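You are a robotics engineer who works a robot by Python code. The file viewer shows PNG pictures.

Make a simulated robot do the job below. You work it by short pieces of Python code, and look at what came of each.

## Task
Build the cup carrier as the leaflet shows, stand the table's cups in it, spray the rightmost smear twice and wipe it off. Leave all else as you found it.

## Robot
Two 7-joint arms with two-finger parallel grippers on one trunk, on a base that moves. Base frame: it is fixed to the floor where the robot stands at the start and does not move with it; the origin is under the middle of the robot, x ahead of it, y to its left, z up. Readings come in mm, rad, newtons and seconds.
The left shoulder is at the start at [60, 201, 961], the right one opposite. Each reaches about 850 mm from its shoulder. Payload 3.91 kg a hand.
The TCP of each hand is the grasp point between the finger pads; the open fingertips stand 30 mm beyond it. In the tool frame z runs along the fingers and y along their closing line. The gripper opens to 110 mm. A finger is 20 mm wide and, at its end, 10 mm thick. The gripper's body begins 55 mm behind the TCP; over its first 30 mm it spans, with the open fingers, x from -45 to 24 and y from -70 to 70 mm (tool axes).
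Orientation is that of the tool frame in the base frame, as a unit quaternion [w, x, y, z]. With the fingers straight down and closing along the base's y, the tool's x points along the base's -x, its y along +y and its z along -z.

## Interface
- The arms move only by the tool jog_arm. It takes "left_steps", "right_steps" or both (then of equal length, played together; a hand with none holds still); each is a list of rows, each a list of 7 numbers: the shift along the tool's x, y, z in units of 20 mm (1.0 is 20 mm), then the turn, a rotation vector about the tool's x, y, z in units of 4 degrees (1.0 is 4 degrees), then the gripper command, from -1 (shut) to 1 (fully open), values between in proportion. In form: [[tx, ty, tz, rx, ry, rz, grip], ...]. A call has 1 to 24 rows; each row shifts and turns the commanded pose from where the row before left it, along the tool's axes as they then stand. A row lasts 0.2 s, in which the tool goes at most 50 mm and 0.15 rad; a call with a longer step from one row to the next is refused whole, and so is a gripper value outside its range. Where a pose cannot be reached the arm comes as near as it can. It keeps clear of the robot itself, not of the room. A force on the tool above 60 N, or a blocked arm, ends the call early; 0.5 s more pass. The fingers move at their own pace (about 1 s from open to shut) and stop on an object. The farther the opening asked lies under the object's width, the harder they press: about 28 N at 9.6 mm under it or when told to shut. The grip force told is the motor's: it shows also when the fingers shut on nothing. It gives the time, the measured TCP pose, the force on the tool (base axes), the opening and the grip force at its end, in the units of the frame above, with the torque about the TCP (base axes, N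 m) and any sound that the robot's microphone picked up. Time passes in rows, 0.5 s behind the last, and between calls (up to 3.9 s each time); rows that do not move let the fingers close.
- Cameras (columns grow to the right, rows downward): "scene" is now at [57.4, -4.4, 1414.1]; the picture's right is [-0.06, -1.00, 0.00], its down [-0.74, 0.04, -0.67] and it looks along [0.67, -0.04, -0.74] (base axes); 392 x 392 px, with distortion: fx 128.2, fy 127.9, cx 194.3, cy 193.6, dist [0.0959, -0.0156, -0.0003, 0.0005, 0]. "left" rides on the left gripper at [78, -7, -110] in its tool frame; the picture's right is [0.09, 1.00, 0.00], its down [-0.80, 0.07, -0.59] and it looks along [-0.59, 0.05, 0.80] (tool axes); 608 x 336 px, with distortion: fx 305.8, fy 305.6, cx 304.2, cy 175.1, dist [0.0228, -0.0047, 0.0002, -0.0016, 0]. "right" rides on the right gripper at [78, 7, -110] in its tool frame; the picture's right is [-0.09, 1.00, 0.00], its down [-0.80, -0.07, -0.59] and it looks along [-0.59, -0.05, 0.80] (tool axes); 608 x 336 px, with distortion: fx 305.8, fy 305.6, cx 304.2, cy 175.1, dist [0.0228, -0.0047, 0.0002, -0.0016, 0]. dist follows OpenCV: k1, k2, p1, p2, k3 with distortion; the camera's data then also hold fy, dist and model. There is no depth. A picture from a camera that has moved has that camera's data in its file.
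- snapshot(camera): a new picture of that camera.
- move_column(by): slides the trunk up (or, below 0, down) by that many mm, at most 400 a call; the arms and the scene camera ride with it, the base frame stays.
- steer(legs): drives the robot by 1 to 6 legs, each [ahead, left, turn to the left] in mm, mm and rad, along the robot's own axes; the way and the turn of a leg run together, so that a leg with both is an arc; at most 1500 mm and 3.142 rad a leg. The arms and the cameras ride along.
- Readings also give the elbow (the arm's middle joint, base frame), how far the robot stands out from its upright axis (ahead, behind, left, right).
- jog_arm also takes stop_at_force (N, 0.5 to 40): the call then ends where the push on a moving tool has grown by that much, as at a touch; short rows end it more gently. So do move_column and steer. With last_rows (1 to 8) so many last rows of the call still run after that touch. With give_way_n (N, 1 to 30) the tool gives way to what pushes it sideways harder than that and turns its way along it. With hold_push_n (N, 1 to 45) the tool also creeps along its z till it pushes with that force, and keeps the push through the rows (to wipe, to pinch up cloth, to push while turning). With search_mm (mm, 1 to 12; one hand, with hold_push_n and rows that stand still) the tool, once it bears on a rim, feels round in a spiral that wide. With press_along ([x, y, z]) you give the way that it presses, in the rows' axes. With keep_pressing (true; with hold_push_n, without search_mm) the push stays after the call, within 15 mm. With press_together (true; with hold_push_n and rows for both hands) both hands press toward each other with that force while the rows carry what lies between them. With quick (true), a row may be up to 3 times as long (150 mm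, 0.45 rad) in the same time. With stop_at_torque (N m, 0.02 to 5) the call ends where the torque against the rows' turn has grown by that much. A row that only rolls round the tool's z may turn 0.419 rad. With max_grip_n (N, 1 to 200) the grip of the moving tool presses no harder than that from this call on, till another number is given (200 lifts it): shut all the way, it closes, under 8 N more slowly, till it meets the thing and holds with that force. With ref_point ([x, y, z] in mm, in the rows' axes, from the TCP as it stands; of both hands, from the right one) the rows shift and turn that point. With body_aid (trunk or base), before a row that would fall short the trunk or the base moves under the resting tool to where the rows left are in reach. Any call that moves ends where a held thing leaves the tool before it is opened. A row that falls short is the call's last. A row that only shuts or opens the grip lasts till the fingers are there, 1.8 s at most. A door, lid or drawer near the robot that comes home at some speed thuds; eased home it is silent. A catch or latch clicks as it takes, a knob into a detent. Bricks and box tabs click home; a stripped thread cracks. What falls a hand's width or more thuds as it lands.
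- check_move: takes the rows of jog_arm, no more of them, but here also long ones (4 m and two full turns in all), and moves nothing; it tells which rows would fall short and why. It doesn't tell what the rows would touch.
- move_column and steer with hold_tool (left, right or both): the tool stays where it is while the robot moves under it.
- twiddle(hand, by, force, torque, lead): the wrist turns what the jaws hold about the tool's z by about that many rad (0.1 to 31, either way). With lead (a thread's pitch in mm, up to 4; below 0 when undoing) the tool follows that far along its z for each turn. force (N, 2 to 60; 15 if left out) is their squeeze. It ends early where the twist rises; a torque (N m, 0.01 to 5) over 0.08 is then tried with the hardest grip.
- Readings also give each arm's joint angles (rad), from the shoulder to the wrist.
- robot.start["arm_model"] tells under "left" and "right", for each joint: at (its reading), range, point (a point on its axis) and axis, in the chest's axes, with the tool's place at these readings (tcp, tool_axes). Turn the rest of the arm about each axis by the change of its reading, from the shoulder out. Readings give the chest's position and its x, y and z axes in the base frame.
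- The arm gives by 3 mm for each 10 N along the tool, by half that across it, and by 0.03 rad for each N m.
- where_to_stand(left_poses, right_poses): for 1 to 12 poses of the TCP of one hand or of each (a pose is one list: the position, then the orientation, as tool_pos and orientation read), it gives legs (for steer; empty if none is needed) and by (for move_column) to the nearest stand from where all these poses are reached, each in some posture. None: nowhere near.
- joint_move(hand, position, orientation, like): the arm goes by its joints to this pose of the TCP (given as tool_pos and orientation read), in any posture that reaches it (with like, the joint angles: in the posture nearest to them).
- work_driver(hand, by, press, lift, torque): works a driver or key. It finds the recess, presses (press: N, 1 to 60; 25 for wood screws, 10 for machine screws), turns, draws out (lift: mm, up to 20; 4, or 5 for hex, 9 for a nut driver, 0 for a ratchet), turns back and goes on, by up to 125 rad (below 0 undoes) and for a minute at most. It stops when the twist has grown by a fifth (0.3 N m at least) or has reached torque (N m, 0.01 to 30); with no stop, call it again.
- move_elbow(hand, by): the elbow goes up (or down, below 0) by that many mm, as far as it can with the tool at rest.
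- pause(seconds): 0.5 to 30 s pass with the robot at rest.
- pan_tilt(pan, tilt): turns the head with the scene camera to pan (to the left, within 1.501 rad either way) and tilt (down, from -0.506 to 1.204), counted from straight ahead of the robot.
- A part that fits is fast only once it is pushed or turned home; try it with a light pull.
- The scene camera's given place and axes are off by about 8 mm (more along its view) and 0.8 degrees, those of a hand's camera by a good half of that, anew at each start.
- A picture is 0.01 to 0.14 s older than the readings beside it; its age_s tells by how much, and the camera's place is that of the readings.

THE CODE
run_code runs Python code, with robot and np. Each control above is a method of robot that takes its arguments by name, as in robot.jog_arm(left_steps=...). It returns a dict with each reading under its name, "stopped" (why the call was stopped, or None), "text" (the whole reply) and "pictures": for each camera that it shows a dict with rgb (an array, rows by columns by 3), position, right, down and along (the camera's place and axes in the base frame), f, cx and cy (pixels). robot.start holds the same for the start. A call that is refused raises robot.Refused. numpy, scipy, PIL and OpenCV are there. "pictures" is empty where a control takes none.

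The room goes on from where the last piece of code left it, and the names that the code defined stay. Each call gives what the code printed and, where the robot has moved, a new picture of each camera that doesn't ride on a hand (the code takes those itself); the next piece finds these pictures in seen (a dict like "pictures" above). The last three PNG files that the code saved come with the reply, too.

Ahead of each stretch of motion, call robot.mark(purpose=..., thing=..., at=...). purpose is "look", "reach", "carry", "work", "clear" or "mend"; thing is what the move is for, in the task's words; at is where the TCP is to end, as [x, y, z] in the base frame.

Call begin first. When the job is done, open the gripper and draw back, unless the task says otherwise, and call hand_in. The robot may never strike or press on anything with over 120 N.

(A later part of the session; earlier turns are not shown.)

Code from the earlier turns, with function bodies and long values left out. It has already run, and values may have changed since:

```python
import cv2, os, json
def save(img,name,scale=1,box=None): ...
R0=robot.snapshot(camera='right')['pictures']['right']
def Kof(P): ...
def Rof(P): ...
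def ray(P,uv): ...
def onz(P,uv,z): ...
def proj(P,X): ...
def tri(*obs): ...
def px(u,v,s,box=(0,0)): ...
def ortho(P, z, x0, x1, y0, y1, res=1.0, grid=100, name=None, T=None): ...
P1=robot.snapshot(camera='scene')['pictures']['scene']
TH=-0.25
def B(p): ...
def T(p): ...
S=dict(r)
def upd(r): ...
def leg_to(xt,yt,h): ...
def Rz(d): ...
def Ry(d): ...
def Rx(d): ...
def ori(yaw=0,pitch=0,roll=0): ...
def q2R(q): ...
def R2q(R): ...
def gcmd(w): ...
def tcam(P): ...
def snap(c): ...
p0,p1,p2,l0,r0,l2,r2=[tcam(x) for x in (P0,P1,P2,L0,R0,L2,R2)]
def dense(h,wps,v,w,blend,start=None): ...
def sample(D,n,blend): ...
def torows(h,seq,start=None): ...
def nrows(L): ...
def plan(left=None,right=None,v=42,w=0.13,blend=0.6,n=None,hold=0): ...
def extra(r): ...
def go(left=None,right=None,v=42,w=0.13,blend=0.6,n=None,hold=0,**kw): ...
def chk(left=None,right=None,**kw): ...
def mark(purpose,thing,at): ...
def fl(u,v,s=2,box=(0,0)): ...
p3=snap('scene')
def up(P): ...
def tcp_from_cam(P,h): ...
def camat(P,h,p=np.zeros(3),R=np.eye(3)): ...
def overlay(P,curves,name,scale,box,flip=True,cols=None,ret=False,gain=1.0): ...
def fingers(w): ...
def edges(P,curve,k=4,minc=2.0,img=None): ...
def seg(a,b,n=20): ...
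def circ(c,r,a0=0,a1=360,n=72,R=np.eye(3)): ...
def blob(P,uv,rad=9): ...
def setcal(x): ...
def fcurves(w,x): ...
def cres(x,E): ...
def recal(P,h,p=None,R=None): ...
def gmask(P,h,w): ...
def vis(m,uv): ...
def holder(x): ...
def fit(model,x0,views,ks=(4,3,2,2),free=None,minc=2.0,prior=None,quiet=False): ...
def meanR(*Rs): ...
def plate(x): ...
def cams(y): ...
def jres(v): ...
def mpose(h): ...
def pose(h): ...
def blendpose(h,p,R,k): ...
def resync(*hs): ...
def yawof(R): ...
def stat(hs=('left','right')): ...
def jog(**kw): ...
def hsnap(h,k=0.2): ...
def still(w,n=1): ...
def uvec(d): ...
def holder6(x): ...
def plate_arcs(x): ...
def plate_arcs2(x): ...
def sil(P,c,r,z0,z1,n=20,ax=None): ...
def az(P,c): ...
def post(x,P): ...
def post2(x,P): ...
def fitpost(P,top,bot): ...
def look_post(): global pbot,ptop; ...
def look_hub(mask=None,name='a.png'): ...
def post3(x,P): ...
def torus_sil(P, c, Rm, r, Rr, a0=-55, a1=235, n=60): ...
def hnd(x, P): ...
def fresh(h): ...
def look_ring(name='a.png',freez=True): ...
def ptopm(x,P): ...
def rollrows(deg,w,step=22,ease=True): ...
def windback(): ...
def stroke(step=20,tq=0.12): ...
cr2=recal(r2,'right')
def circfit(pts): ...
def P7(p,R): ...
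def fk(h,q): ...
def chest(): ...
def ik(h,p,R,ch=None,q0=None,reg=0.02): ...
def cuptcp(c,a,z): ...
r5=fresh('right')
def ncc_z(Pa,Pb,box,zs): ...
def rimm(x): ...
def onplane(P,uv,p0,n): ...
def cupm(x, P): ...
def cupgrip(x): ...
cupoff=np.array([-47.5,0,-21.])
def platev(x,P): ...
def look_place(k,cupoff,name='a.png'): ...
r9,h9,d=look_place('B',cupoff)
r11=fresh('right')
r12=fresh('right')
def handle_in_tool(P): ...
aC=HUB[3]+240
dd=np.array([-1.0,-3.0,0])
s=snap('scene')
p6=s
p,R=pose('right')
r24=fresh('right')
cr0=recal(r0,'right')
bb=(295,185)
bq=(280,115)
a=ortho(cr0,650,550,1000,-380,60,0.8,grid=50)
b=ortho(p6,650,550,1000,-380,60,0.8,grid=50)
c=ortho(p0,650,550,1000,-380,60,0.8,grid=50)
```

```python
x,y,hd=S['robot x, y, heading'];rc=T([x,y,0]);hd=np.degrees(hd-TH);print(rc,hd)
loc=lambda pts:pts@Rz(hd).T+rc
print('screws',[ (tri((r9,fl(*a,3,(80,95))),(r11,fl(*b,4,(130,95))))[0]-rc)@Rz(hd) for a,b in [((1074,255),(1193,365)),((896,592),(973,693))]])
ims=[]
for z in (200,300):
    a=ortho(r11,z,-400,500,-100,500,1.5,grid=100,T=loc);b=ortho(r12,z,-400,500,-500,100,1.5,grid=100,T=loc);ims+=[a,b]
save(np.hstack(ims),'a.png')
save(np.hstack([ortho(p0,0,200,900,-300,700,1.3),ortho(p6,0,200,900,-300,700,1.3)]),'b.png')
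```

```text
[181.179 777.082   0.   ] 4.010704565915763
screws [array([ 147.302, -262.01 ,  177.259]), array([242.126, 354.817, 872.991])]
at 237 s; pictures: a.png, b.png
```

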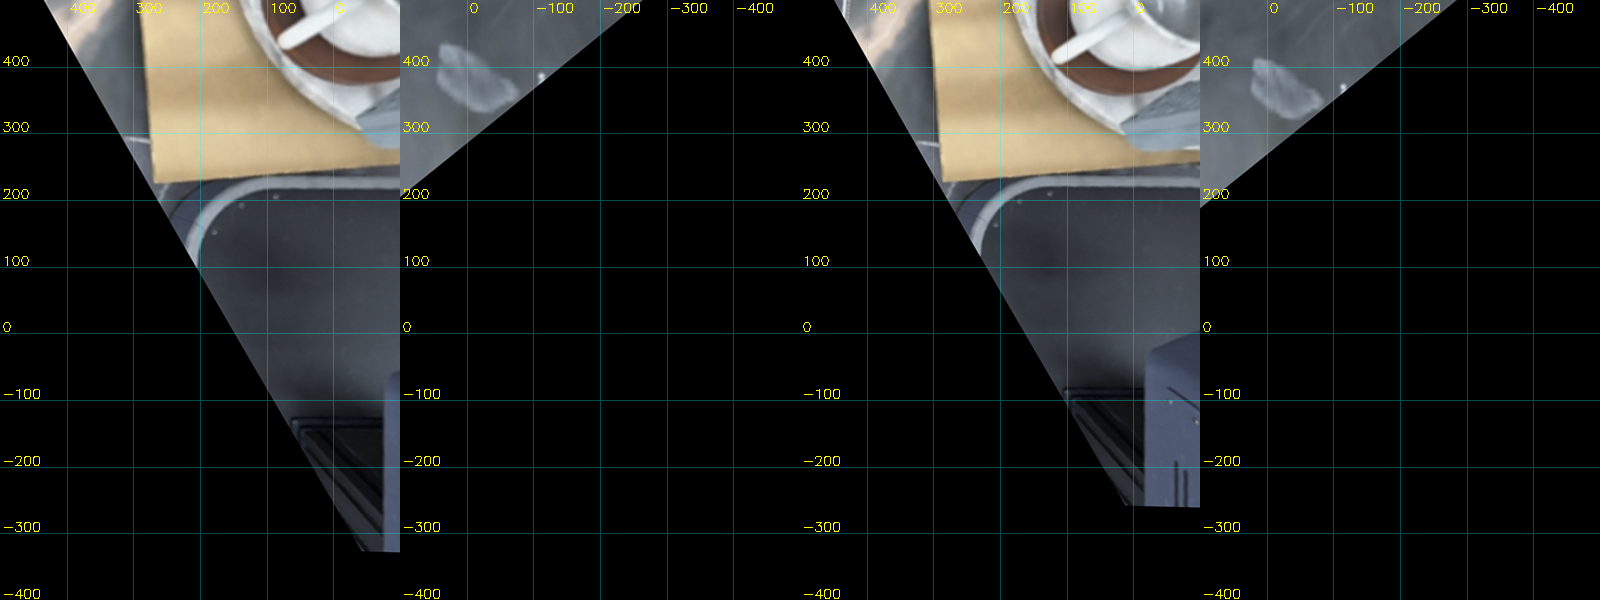

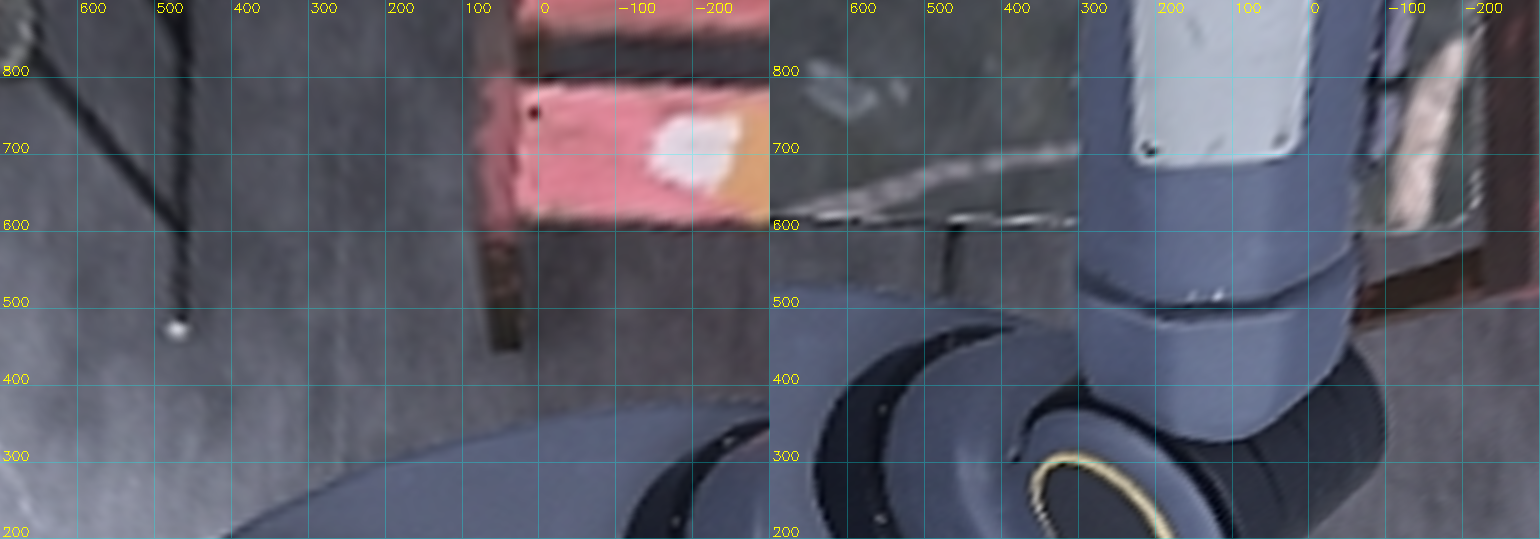

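```python
SM=np.array([519,497,762.])
def bottleR(psi,tilt): return Rz(psi)@Ry(tilt)   # columns f,l,u
def spray_pose(psi,tilt,dist,noz=np.array([47,0,189.])):
    Rb=bottleR(psi,tilt);return SM-Rb[:,0]*dist-Rb@noz,Rb
def squeezeR(side,a,camup=True):
    z=np.array([0,-side*np.cos(np.radians(a)),-np.sin(np.radians(a))]);x=np.array([0,-side*np.sin(np.radians(a)),np.cos(np.radians(a))])*(1 if camup else -1)
    return np.stack([x,np.cross(z,x),z],1)
for st in ([105,190,961,20],[105,190,880,20],[90,230,900,10]):
    ch=(np.array(st[:3],float),Rz(st[3]));print(st)
    def t(name,h,p,R,q0):
        q,e,er,el=ik(h,p,R,ch,np.array(q0,float));print('  ',name,np.round(p),q.round(2),round(e,1),round(er,1),el.round());return q
    qr=[0,0.6,0.1,1.3,-0.4,1.1,0.3]
    t('bottle','right',[752,-83,660],ori(-10),qr);t('bottle up','right',[700,-83,1000],ori(-10),qr);t('cloth','right',[735,-190,510],ori(0),qr);t('wipe','right',[550,540,800],ori(0),qr)
    for psi in (-80,-100,-120):
        pb,Rb=spray_pose(psi,50,170)
        t('hold %d'%psi,'right',pb+Rb@[0,0,188],Rb@ori(0,0),[-0.8,0.8,0.3,1.3,-0.4,1.1,2]);t('squeeze','left',pb+Rb@[14,-15,135],Rb@squeezeR(-1,10),[0.8,0.3,-0.3,2,0,0.8,0])
```

```text
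[105, 190, 961, 20]
   bottle [752 -83 660] [ 0.54  1.   -0.06  1.17 -0.34  0.8   0.18] 0.0 0.0 [ 528.  -84. 1082.]
   bottle up [ 700  -83 1000] [ 0.31  0.38 -0.09  1.18 -0.29  1.45  0.15] 0.0 0.0 [ 390.  -74. 1243.]
   cloth [ 735 -190  510] [ 0.81  1.37 -0.03  0.79 -0.31  0.75 -0.26] 0.0 0.0 [ 529. -135.  943.]
   wipe [550 540 800] [-0.61  1.39  0.16  0.69 -0.45  1.32  1.17] 0.0 0.0 [ 432.  262. 1083.]
   hold -80 [495. 635. 928.] [-0.51  1.11  0.33  1.1   0.09  0.54  2.26] 0.0 0.0 [ 447.  193. 1154.]
   squeeze [474. 664. 883.] [ 0.53  0.56  0.02  2.25  2.59  1.16 -1.07] 0.0 0.0 [ 176.  625. 1199.]
   hold -100 [543. 635. 928.] [-0.54  1.09  0.28  1.12 -0.36  0.38  2.91] 0.0 0.0 [ 439.  195. 1160.]
   squeeze [534. 669. 883.] [ 0.64  0.64  0.14  1.93  2.05  0.94 -0.74] 0.0 0.0 [ 173.  649. 1174.]
   hold -120 [589. 618. 928.] [-0.88  1.11 -0.37  1.13  0.22  0.29  2.95] 0.0 0.0 [ 353.  243. 1183.]
   squeeze [592. 653. 883.] [ 0.76  0.83  0.42  1.58  1.39  0.82 -0.29] 0.0 0.0 [ 179.  686. 1117.]
[105, 190, 880, 20]
   bottle [752 -83 660] [ 0.49  0.84 -0.06  1.22 -0.32  0.93  0.17] 0.0 0.0 [ 502.  -81. 1052.]
   bottle up [ 700  -83 1000] [ 0.27  0.38 -0.07  0.93 -0.31  1.71  0.13] 0.0 0.0 [ 391.  -69. 1163.]
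   cloth [ 735 -190  510] [ 0.77  1.15 -0.05  0.99 -0.29  0.78 -0.25] 0.0 0.0 [ 523. -137.  938.]
   wipe [550 540 800] [-0.65  1.32  0.17  0.58 -0.42  1.5   1.14] 0.0 0.0 [ 421.  257. 1028.]
   hold -80 [495. 635. 928.] [-0.56  1.03  0.35  0.98  0.01  0.72  2.39] 0.0 0.0 [ 432.  184. 1096.]
   squeeze [474. 664. 883.] [ 0.35  0.28 -0.08  2.26  2.6   0.93 -0.92] 0.0 0.0 [ 127.  562. 1174.]
   hold -100 [543. 635. 928.] [-0.73  1.   -0.02  1.    0.13  0.56  2.66] 0.0 0.0 [ 388.  202. 1117.]
   squeeze [534. 669. 883.] [ 0.54  0.43  0.09  1.94  2.    0.84 -0.52] 0.0 0.0 [ 145.  602. 1145.]
   hold -120 [589. 618. 928.] [-0.95  1.04 -0.48  1.01  0.28  0.5   2.95] 0.0 0.0 [ 334.  233. 1122.]
   squeeze [592. 653. 883.] [ 0.71  0.65  0.42  1.59  1.36  0.81 -0.09] 0.0 0.0 [ 162.  656. 1088.]
[90, 230, 900, 10]
   bottle [752 -83 660] [ 0.38  1.06 -0.01  0.91 -0.36  1.06  0.12] 0.0 0.0 [ 480.  -69. 1018.]
   bottle up [ 700  -83 1000] [ 0.19  0.62  0.    0.68 -0.35  1.76  0.08] 0.0 0.0 [ 395.  -53. 1146.]
   cloth [ 735 -190  510] [ 0.63  1.41  0.01  0.54 -0.35  1.   -0.3 ] 0.0 0.0 [ 483. -113.  882.]
   wipe [550 540 800] [-0.73  1.4   0.18  0.53 -0.42  1.49  1.05] 0.0 0.0 [ 395.  271. 1031.]
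   hold -80 [495. 635. 928.] [-0.56  1.13  0.52  0.96 -0.11  0.75  2.35] 0.0 0.0 [ 420.  187. 1092.]
   squeeze [474. 664. 883.] [ 0.47  0.26 -0.11  2.41  2.68  1.09 -0.99] 0.0 0.0 [ 162.  597. 1194.]
   hold -100 [543. 635. 928.] [-0.64  1.09  0.33  0.98 -0.23  0.57  2.74] 0.0 0.0 [ 400.  195. 1109.]
   squeeze [534. 669. 883.] [ 0.61  0.36 -0.02  2.1   2.12  0.97 -0.65] 0.0 0.0 [ 180.  625. 1174.]
   hold -120 [589. 618. 928.] [-0.9   1.07 -0.23  0.99  0.1   0.47  2.95] 0.0 0.0 [ 336.  234. 1132.]
   squeeze [592. 653. 883.] [ 0.77  0.54  0.24  1.77  1.6   0.92 -0.3 ] 0.0 0.0 [ 199.  668. 1132.]
at 237 s; pictures: none, as the robot has not moved
```

```python
mark('reach','spray bottle',[745,-83,735])
leg=leg_to(105,195,TH+np.radians(20));print(leg)
r=upd(robot.steer(legs=[leg]));resync('left','right');extra(r);stat()
p7=snap('scene');save(p7['rgb'],'b.png',4,(60,120,360,300))
wp=[([430,110,850],ori(25),80),([490,-115,665],ori(-5),60)]
c=chk(right=wp,w=0.14)
if not r['stopped'] and 'every row' in c['text']: go(right=wp,w=0.14)
r25=fresh('right');save(up(r25),'a.png',2.5)
```

```text
[-196.22402713279732, -555.3055093051463, 0.2790658503988659]
left p [ 133.7  873.5 1010. ] est [ 133.7  873.5 1010. ] z [-0.001 -0.004 -1.   ] yaw 15.7 w 108.0 gf 0.1 F [ 0.8 -0.8  0.1] Tq [-0.03 -0.01 -0.01] q [0.578, 0.222, -0.552, 1.194, -0.04, 1.447, -1.171]
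right p [338.2 386.6 925.4] est [338.2 386.6 925.4] z [ 0.014  0.1   -0.995] yaw 82.1 w 110.0 gf 0.1 F [-0.6 -0.1  0.5] Tq [-0.03  0.03  0.02] q [-0.436, 0.672, 0.73, 1.829, -0.665, 1.119, 0.398]
t 240.2 stopped None chest [ 98.5 193.9 959.4]
16 rows: every row is in reach
  >> right joints allow a turn about the tool's z of: [4.538, -3.84]
right p [ 492.3 -115.8  664.1] est [ 490.6 -115.2  664.8] z [-0.     0.002 -1.   ] yaw -5.1 w 59.9 gf 0.1 F [-0.1 -0.5 -0.7] Tq [ 0.    0.   -0.01] q [0.78, 0.607, -0.096, 2.131, -0.908, 0.218, 0.454]
t 244.0 stopped None chest [ 98.8 193.7 959.2]
at 244 s; pictures: scene, b.png, a.png
```

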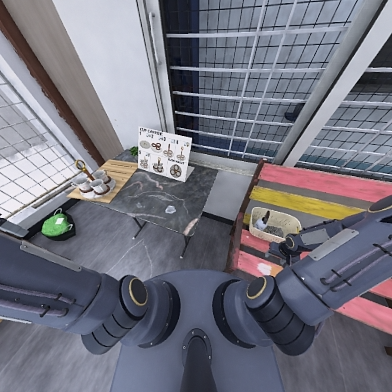

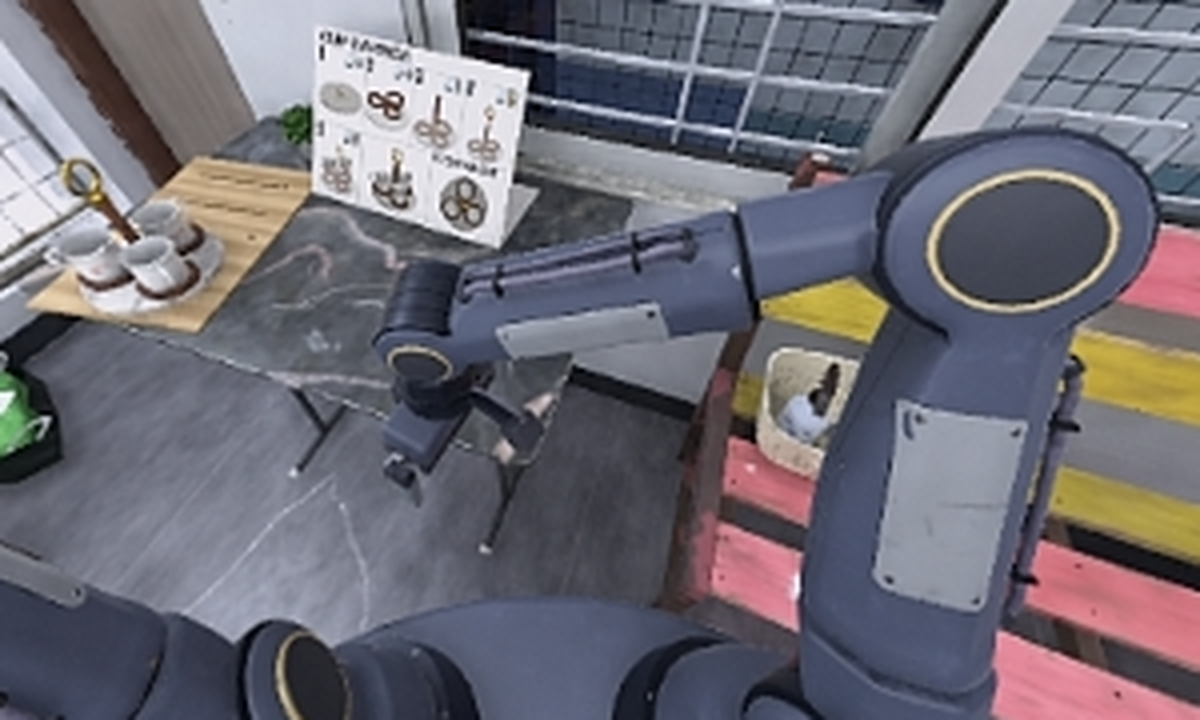

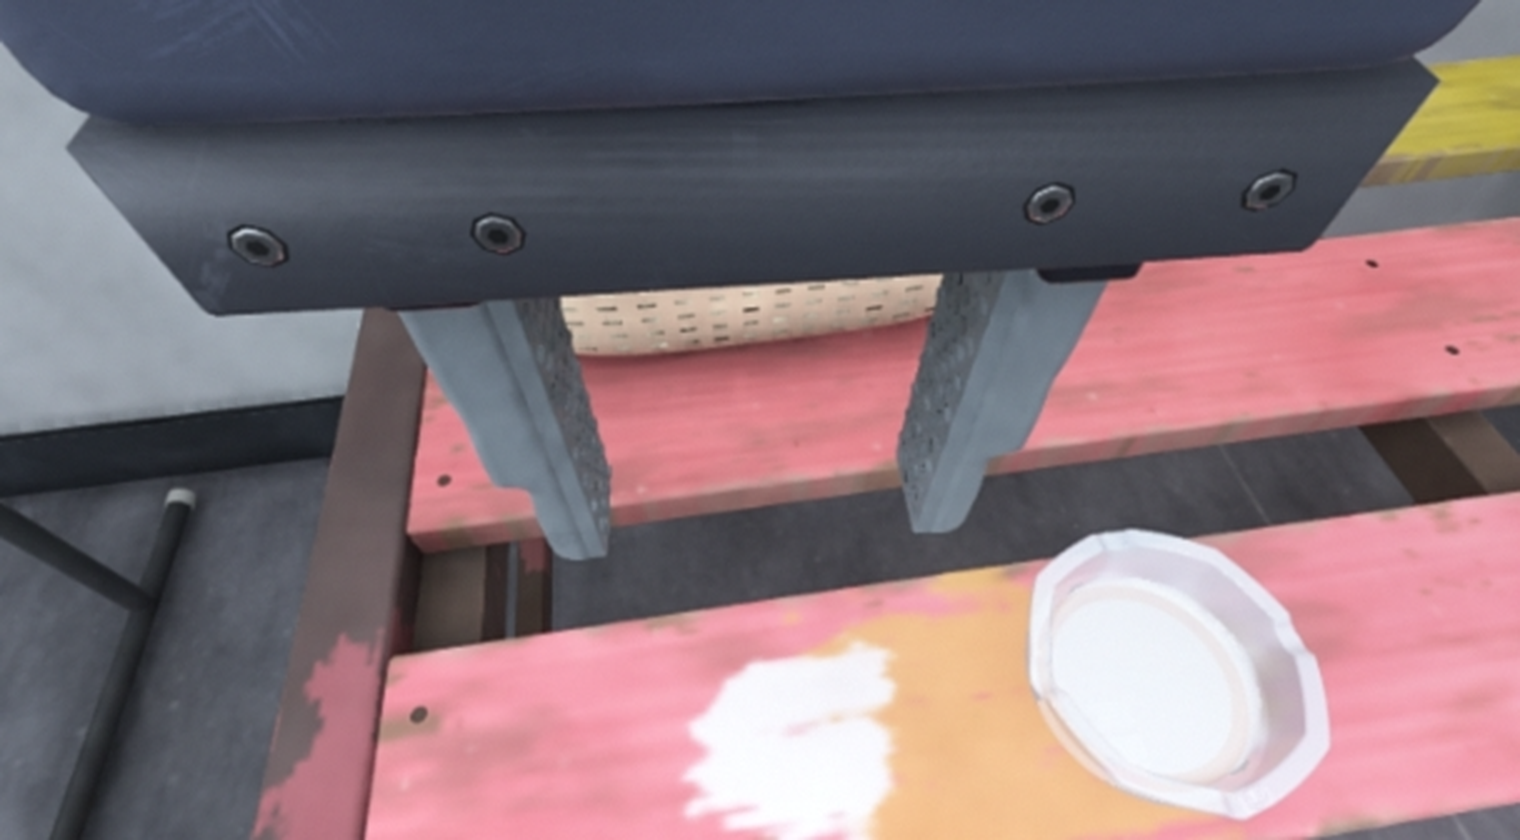

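```python
r25=fresh('right');p8=snap('scene')
a=ortho(r25,503,415,545,-190,-60,0.25,grid=0);b=ortho(cr2,762,455,585,432,562,0.25,grid=0);c=ortho(r12,762,425,555,640,770,0.25,grid=0)
save(np.hstack([a,b,c]),'a.png')
save(np.hstack([ortho(cr2,762,400,820,300,930,0.8),ortho(r12,762,400,820,300,930,0.8)]),'b.png')
save(p8['rgb'],'c.png',5,(60,120,340,290))
```

```text
at 244 s; pictures: a.png, b.png, c.png
```

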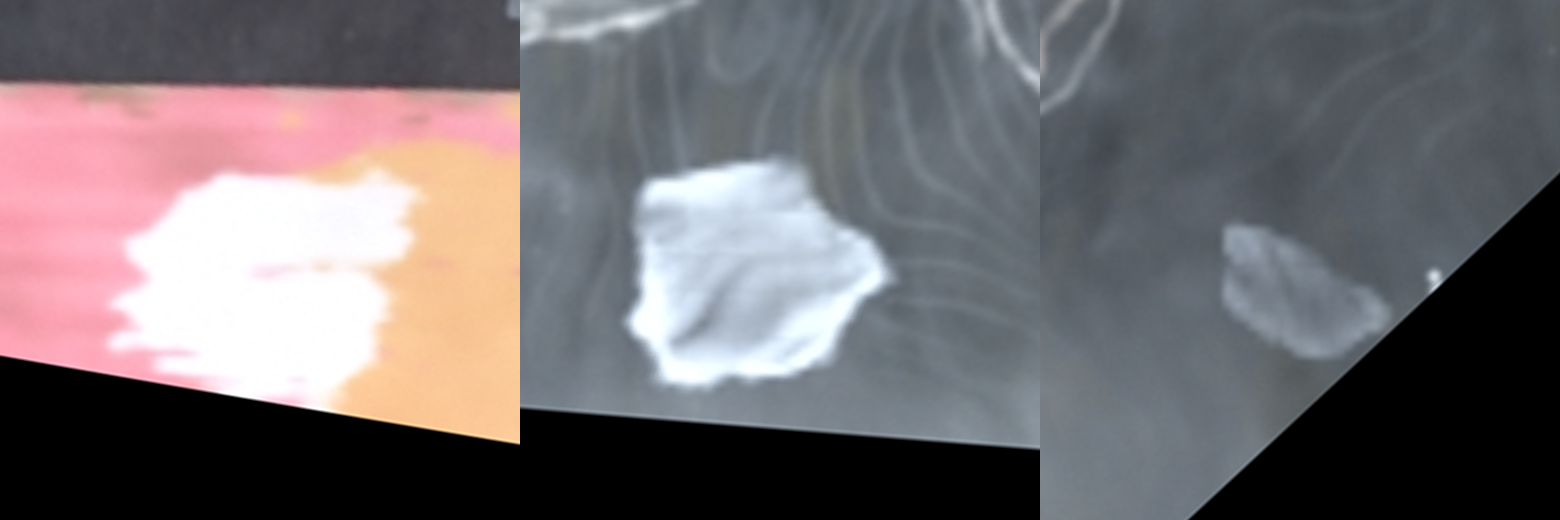

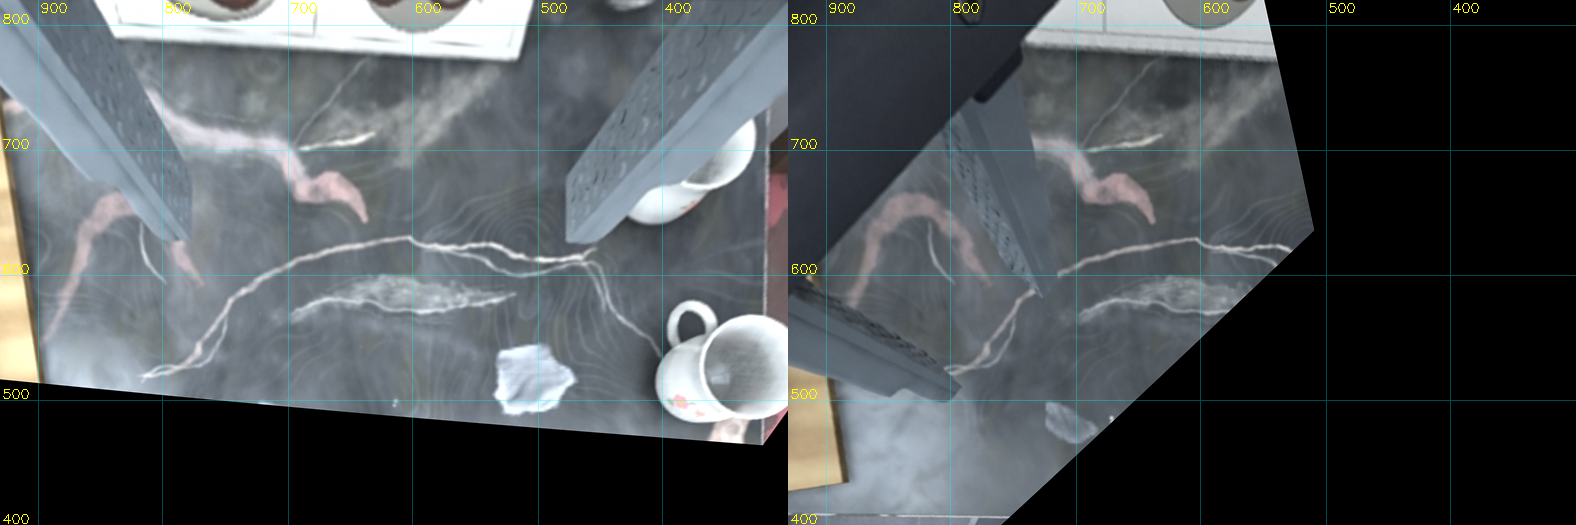

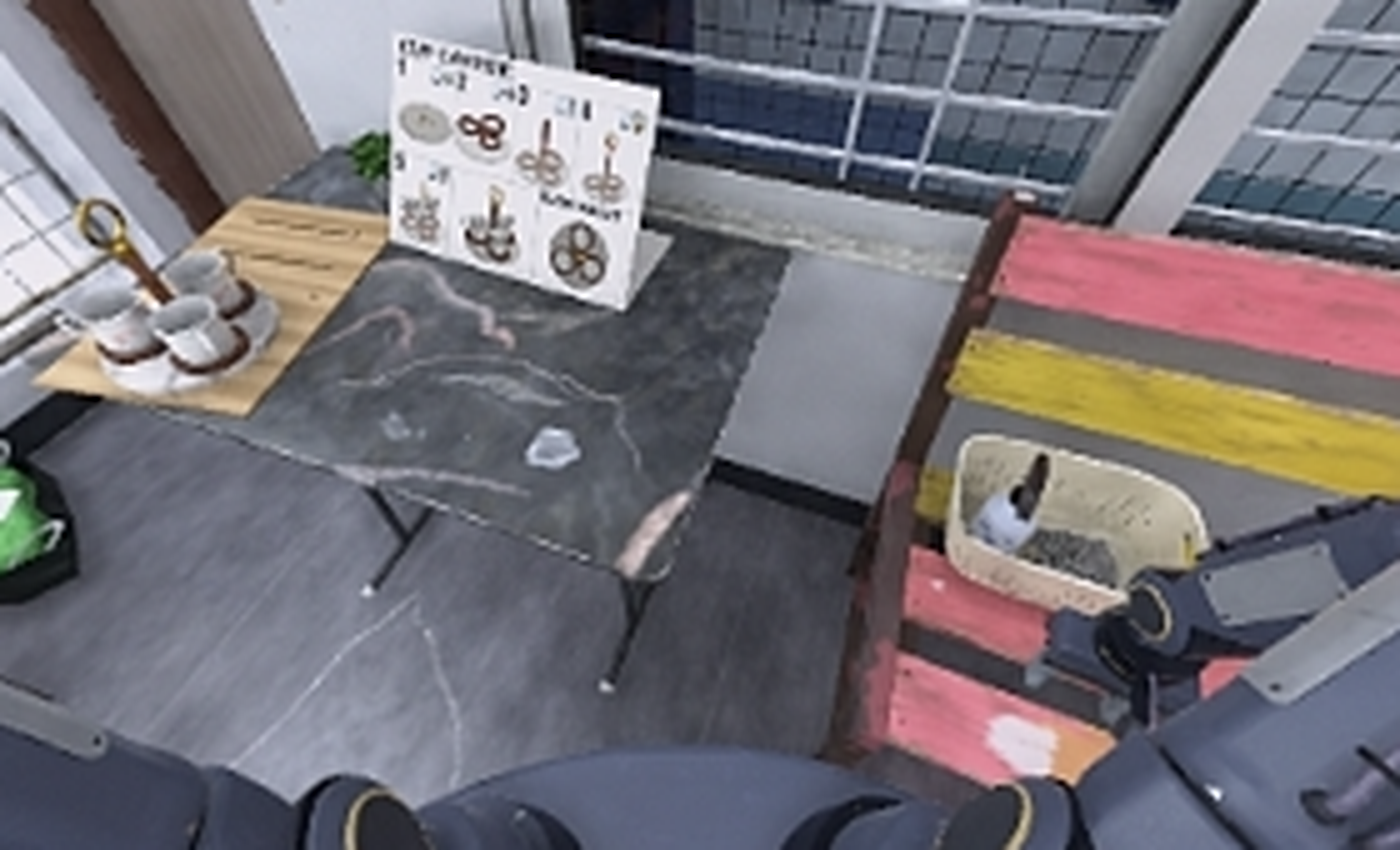

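```python
SM=np.array([517,505,762.])
mark('reach','spray bottle',[742,-82,745])
go(right=[([570,-100,750],ori(-8),60),([742,-82,745],ori(-9.5),60)],hold=1)
```

```text
>> right joints allow a turn about the tool's z of: [3.491, -3.491]
right p [740.  -80.  743.7] est [741.5 -81.5 744.7] z [-0.     0.002 -1.   ] yaw -9.4 w 59.9 gf 0.0 F [ 0.9  0.1 -0.2] Tq [ 0.01  0.01 -0.05] q [0.654, 0.822, 0.234, 1.258, -0.581, 0.974, 0.309]
t 246.1 stopped None chest [ 98.6 191.9 959.9]
at 246 s; pictures: scene
```

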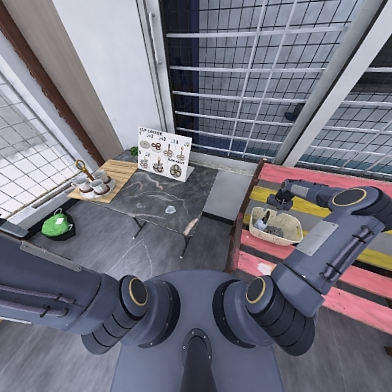

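```python
r26=fresh('right')
overlay(r26,[[[798,-90,659]],[[701,-74,636]],[[753,-84,606]]],'a.png',2.5,(0,0,608,336));save(up(r26),'b.png',5,(200,115,400,336))
```

```text
at 246 s; pictures: a.png, b.png
```

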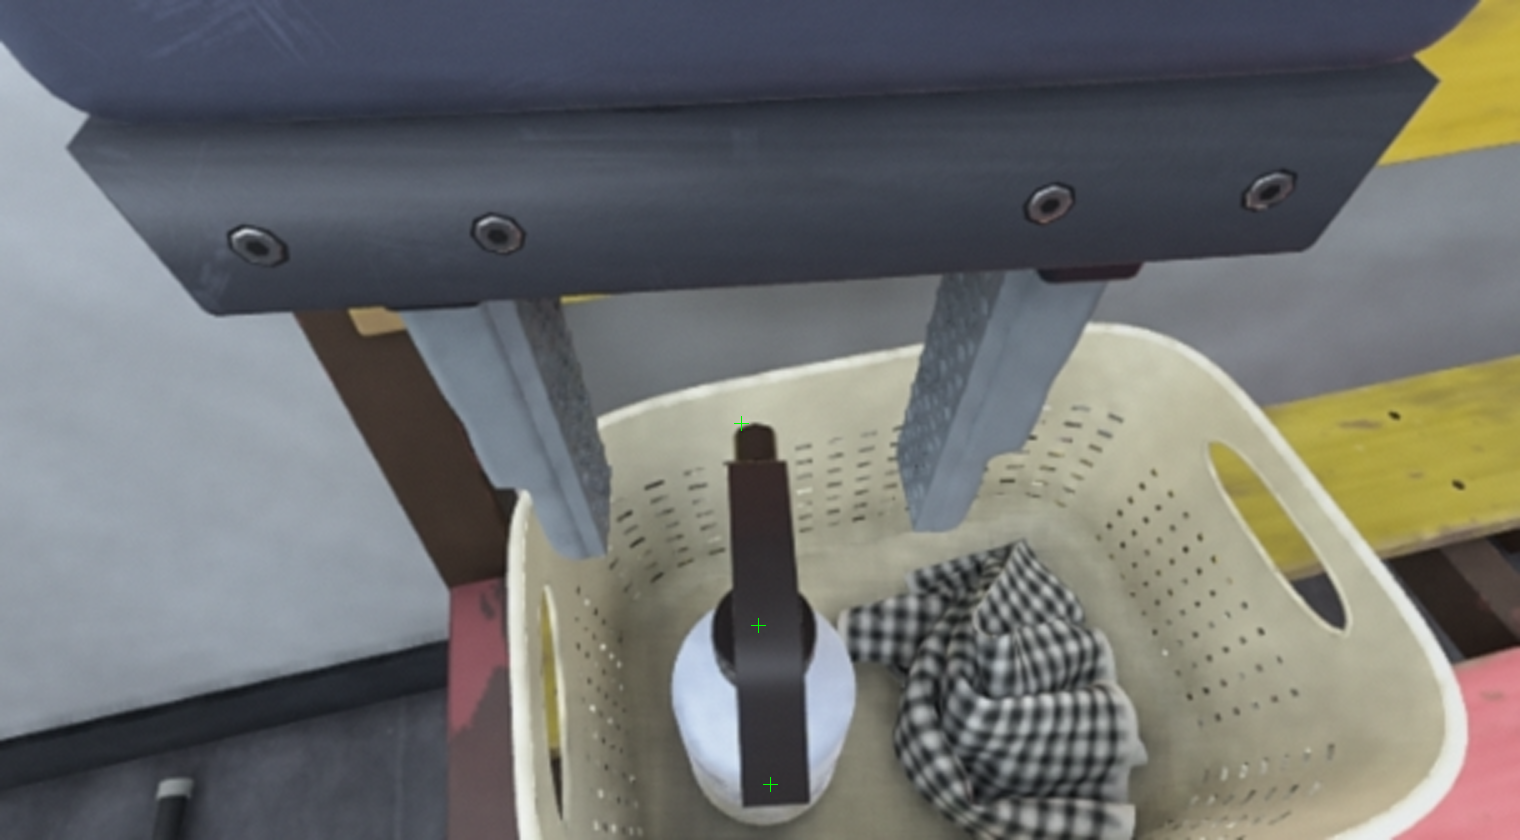

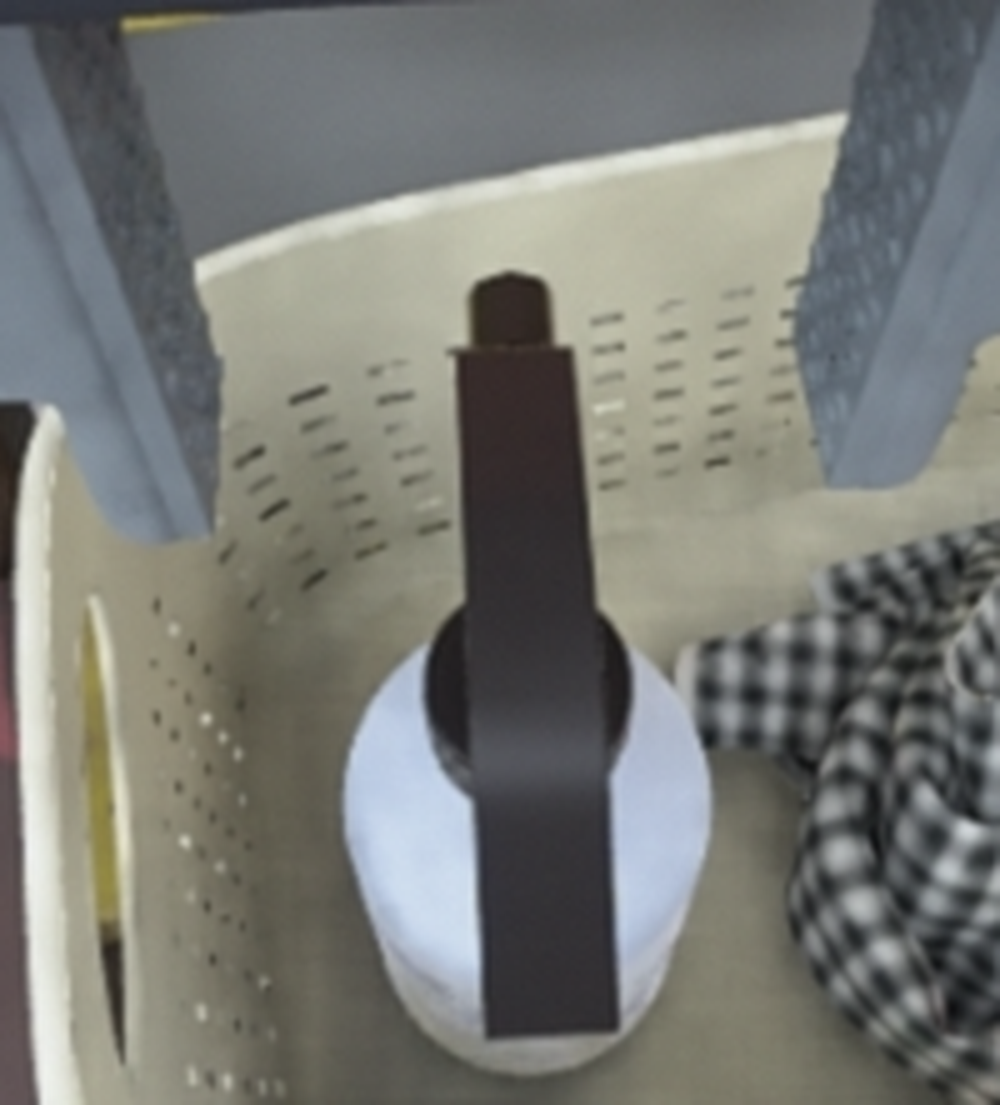

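```python
bz=(200,115)
tl=tri((r26,fl(487,1038,5,bz)),(cr0,fl(263,654,12,bq)));tr=tri((r26,fl(619,1031,5,bz)),(cr0,fl(359,684,12,bq)));print(tl,tr)
print('front L',tri((r26,fl(457,352,5,bz)),(cr0,fl(428,193,12,bq))))
print('noz top',tri((r26,fl(511,270,5,bz)),(cr0,fl(497,146,12,bq))),tri((r26,fl(511,285,5,bz)),(p6,px(1187-828,245,9,bb))))
print('tail',tri((r26,fl(553,1034,5,bz)),(p6,px(1230-828,384,9,bb))))
print('collar',tri((r26,fl(528,695,5,bz)),(p6,px(1160-828,333,9,bb))),tri((r26,fl(528,695,5,bz)),(cr0,fl(400,510,12,bq))))
print('shoulder',tri((r26,fl(527,810,5,bz)),(cr0,fl(395,675,12,bq))))
print('cloth tip',tri((r26,fl(840,612,2.5)),(cr0,fl(428,352,5,(248,106)))),tri((r26,fl(1024,542,2.5)),(cr0,fl(643,356,5,(248,106)))))
print('slot',tri((r26,fl(92,597,5,bz)),(cr0,fl(190,205,5,(248,106)))))
nz=tri((r26,fl(511,270,5,bz)),(cr0,fl(497,146,12,bq)))[0];tm=(tl[0]+tr[0])/2
nz=onz(r26,fl(511,270,5,bz),nz[2]);tm=onz(r26,fl(553,1034,5,bz),tm[2]);psi0=np.degrees(np.arctan2(*(nz-tm)[[1,0]]));print(nz,tm,psi0)
ax0=onz(r26,fl(528,695,5,bz),607);print(ax0)
def side(P,o,Rb,box=(-10,220,-80,80),res=0.3,grid=20):
    return ortho(P,0,*box,res,grid=grid,T=lambda p:o+np.outer(p[:,0],Rb[:,2])+np.outer(p[:,1],Rb[:,0])+np.outer(p[:,2],Rb[:,1]))
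o=np.r_[ax0[:2],470]
save(np.hstack([side(P,o,Rz(psi0),(60,220,-80,80)) for P in (p6,p3,cr0)]),'a.png')
```

```text
(array([696.928, -66.242, 641.547]), [0.3, 0.3]) (array([693.845, -82.582, 641.102]), [0.5, 0.5])
front L (array([777.798, -81.485, 669.585]), [0.2, 0.2])
noz top (array([787.471, -91.893, 672.956]), [0.1, 0.1]) (array([799.424, -94.122, 656.204]), [2.7, 2.7])
tail (array([697.996, -73.159, 639.375]), [2.6, 2.6])
collar (array([751.572, -83.649, 610.829]), [3.7, 3.7]) (array([742.843, -83.105, 625.182]), [0.1, 0.1])
shoulder (array([739.746, -83.077, 578.157]), [0.7, 0.7])
cloth tip (array([ 787.054, -132.116,  500.793]), [1.0, 1.0]) (array([ 801.936, -236.427,  498.94 ]), [1.5, 1.5])
slot (array([797.731, -11.372, 578.582]), [0.4, 0.4])
[787.578 -91.972 672.956] [695.321 -74.043 641.324] -10.997179003062321
[749.186 -84.939 607.   ]
at 246 s; pictures: a.png
```

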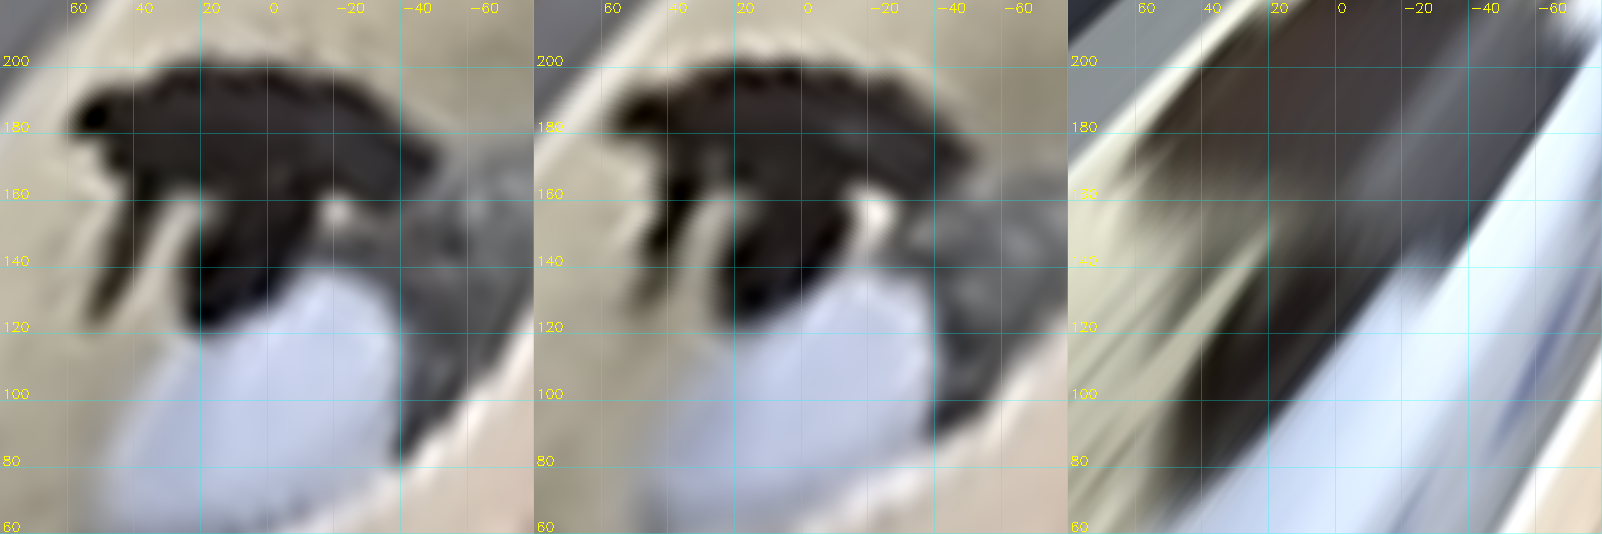

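```python
for z in (465,475,485): print(z,onz(r26,fl(527,1075,5,bz),z))
for z in (570,580,590): a=onz(r26,fl(343,815,5,bz),z);b=onz(r26,fl(712,805,5,bz),z);print(z,(a+b)/2,np.linalg.norm(a-b))
for z in (610,620,630): a=onz(r26,fl(424,698,5,bz),z);b=onz(r26,fl(633,690,5,bz),z);print(z,(a+b)/2,np.linalg.norm(a-b))
print('slat2 screws',tri((r5,fl(470,820,6,(0,100))),(cr0,fl(116,515,5,(248,106)))),tri((r5,fl(675,667,6,(0,100))),(cr0,fl(82,638,5,(248,106)))))
print('slat3 screws',tri((r26,fl(1394,415,2.5)),(cr0,px(255,298,2))),tri((r26,fl(1458,485,2.5)),(cr0,px(248,265,2))))
save(np.hstack([ortho(r26,z,640,900,-310,20,0.6,grid=20) for z in (500,605)]+[ortho(cr0,605,640,900,-310,20,0.6,grid=20)]),'a.png')
save(up(r26),'b.png',8,(320,205,480,336))
```

```text
465 [715.052 -76.521 465.   ]
475 [713.733 -76.139 475.   ]
485 [712.414 -75.757 485.   ]
570 [741.693 -83.125 570.   ] 66.54739695958966
580 [738.952 -82.37  580.   ] 64.2093544980603
590 [736.21  -81.616 590.   ] 61.871312036530945
610 [748.292 -84.798 610.   ] 33.93610896343025
620 [744.832 -83.852 620.   ] 32.54885922704622
630 [741.372 -82.906 630.   ] 31.161609490662247
slat2 screws (array([684.463,   8.079, 471.083]), [1.5, 1.5]) (array([619.646,   9.126, 471.491]), [1.9, 1.9])
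slat3 screws (array([ 834.111, -497.635,  475.739]), [0.6, 0.6]) (array([ 784.883, -496.536,  476.782]), [1.5, 1.5])
at 246 s; pictures: a.png, b.png
```

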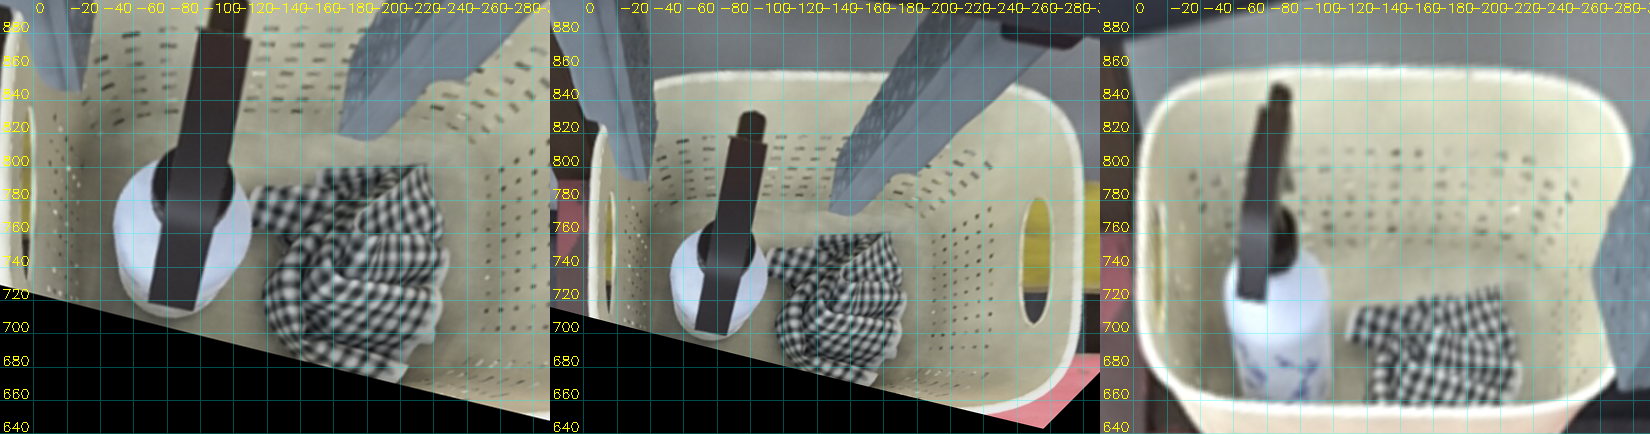

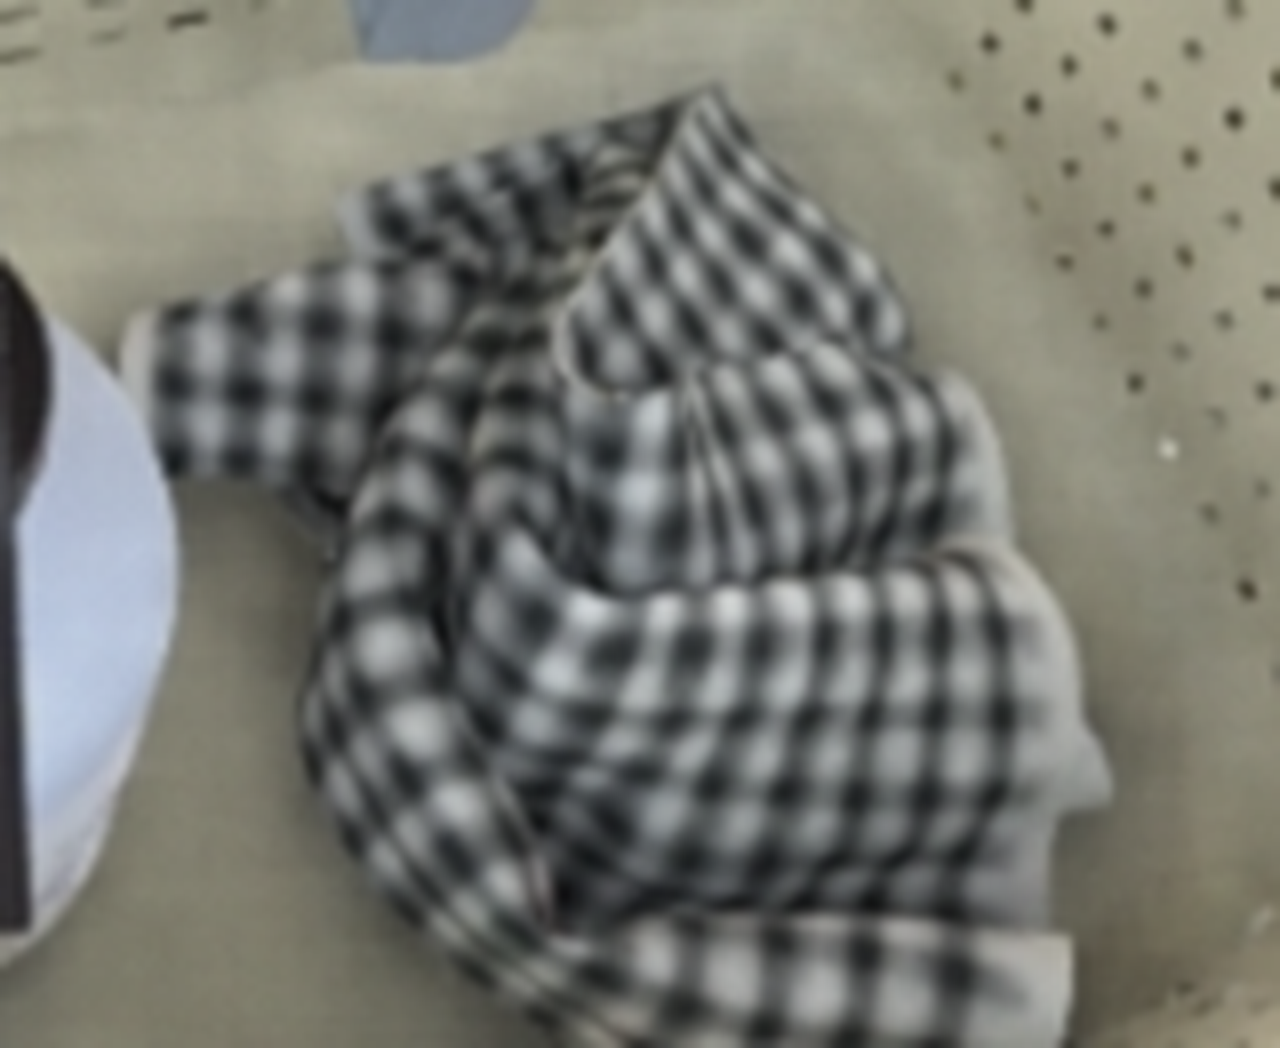

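```python
BAX=np.array([743.0,-83.4]);g=np.r_[BAX,674.]-4*uvec(psi0);Rg=ori(psi0)
mark('reach','spray bottle',g)
go(right=[(g,Rg,48)],v=20,hold=1)
r27=fresh('right');save(np.clip(up(r27)*1.5,0,255).astype('u1'),'a.png',4,(170,100,440,336));print(r27['tp'])
```

```text
>> right joints allow a turn about the tool's z of: [3.491, -3.491]
right p [738.5 -83.3 675.4] est [738.9 -82.8 674.3] z [-0.002 -0.    -1.   ] yaw -10.7 w 48.2 gf 0.1 F [ 0.5 -0.3  0. ] Tq [0.01 0.02 0.  ] q [0.667, 0.96, 0.187, 1.223, -0.6, 0.862, 0.333]
t 247.9 stopped None chest [ 98.5 191.8 959.9]
[738.984 -83.277 675.208]
at 248 s; pictures: scene, a.png
```

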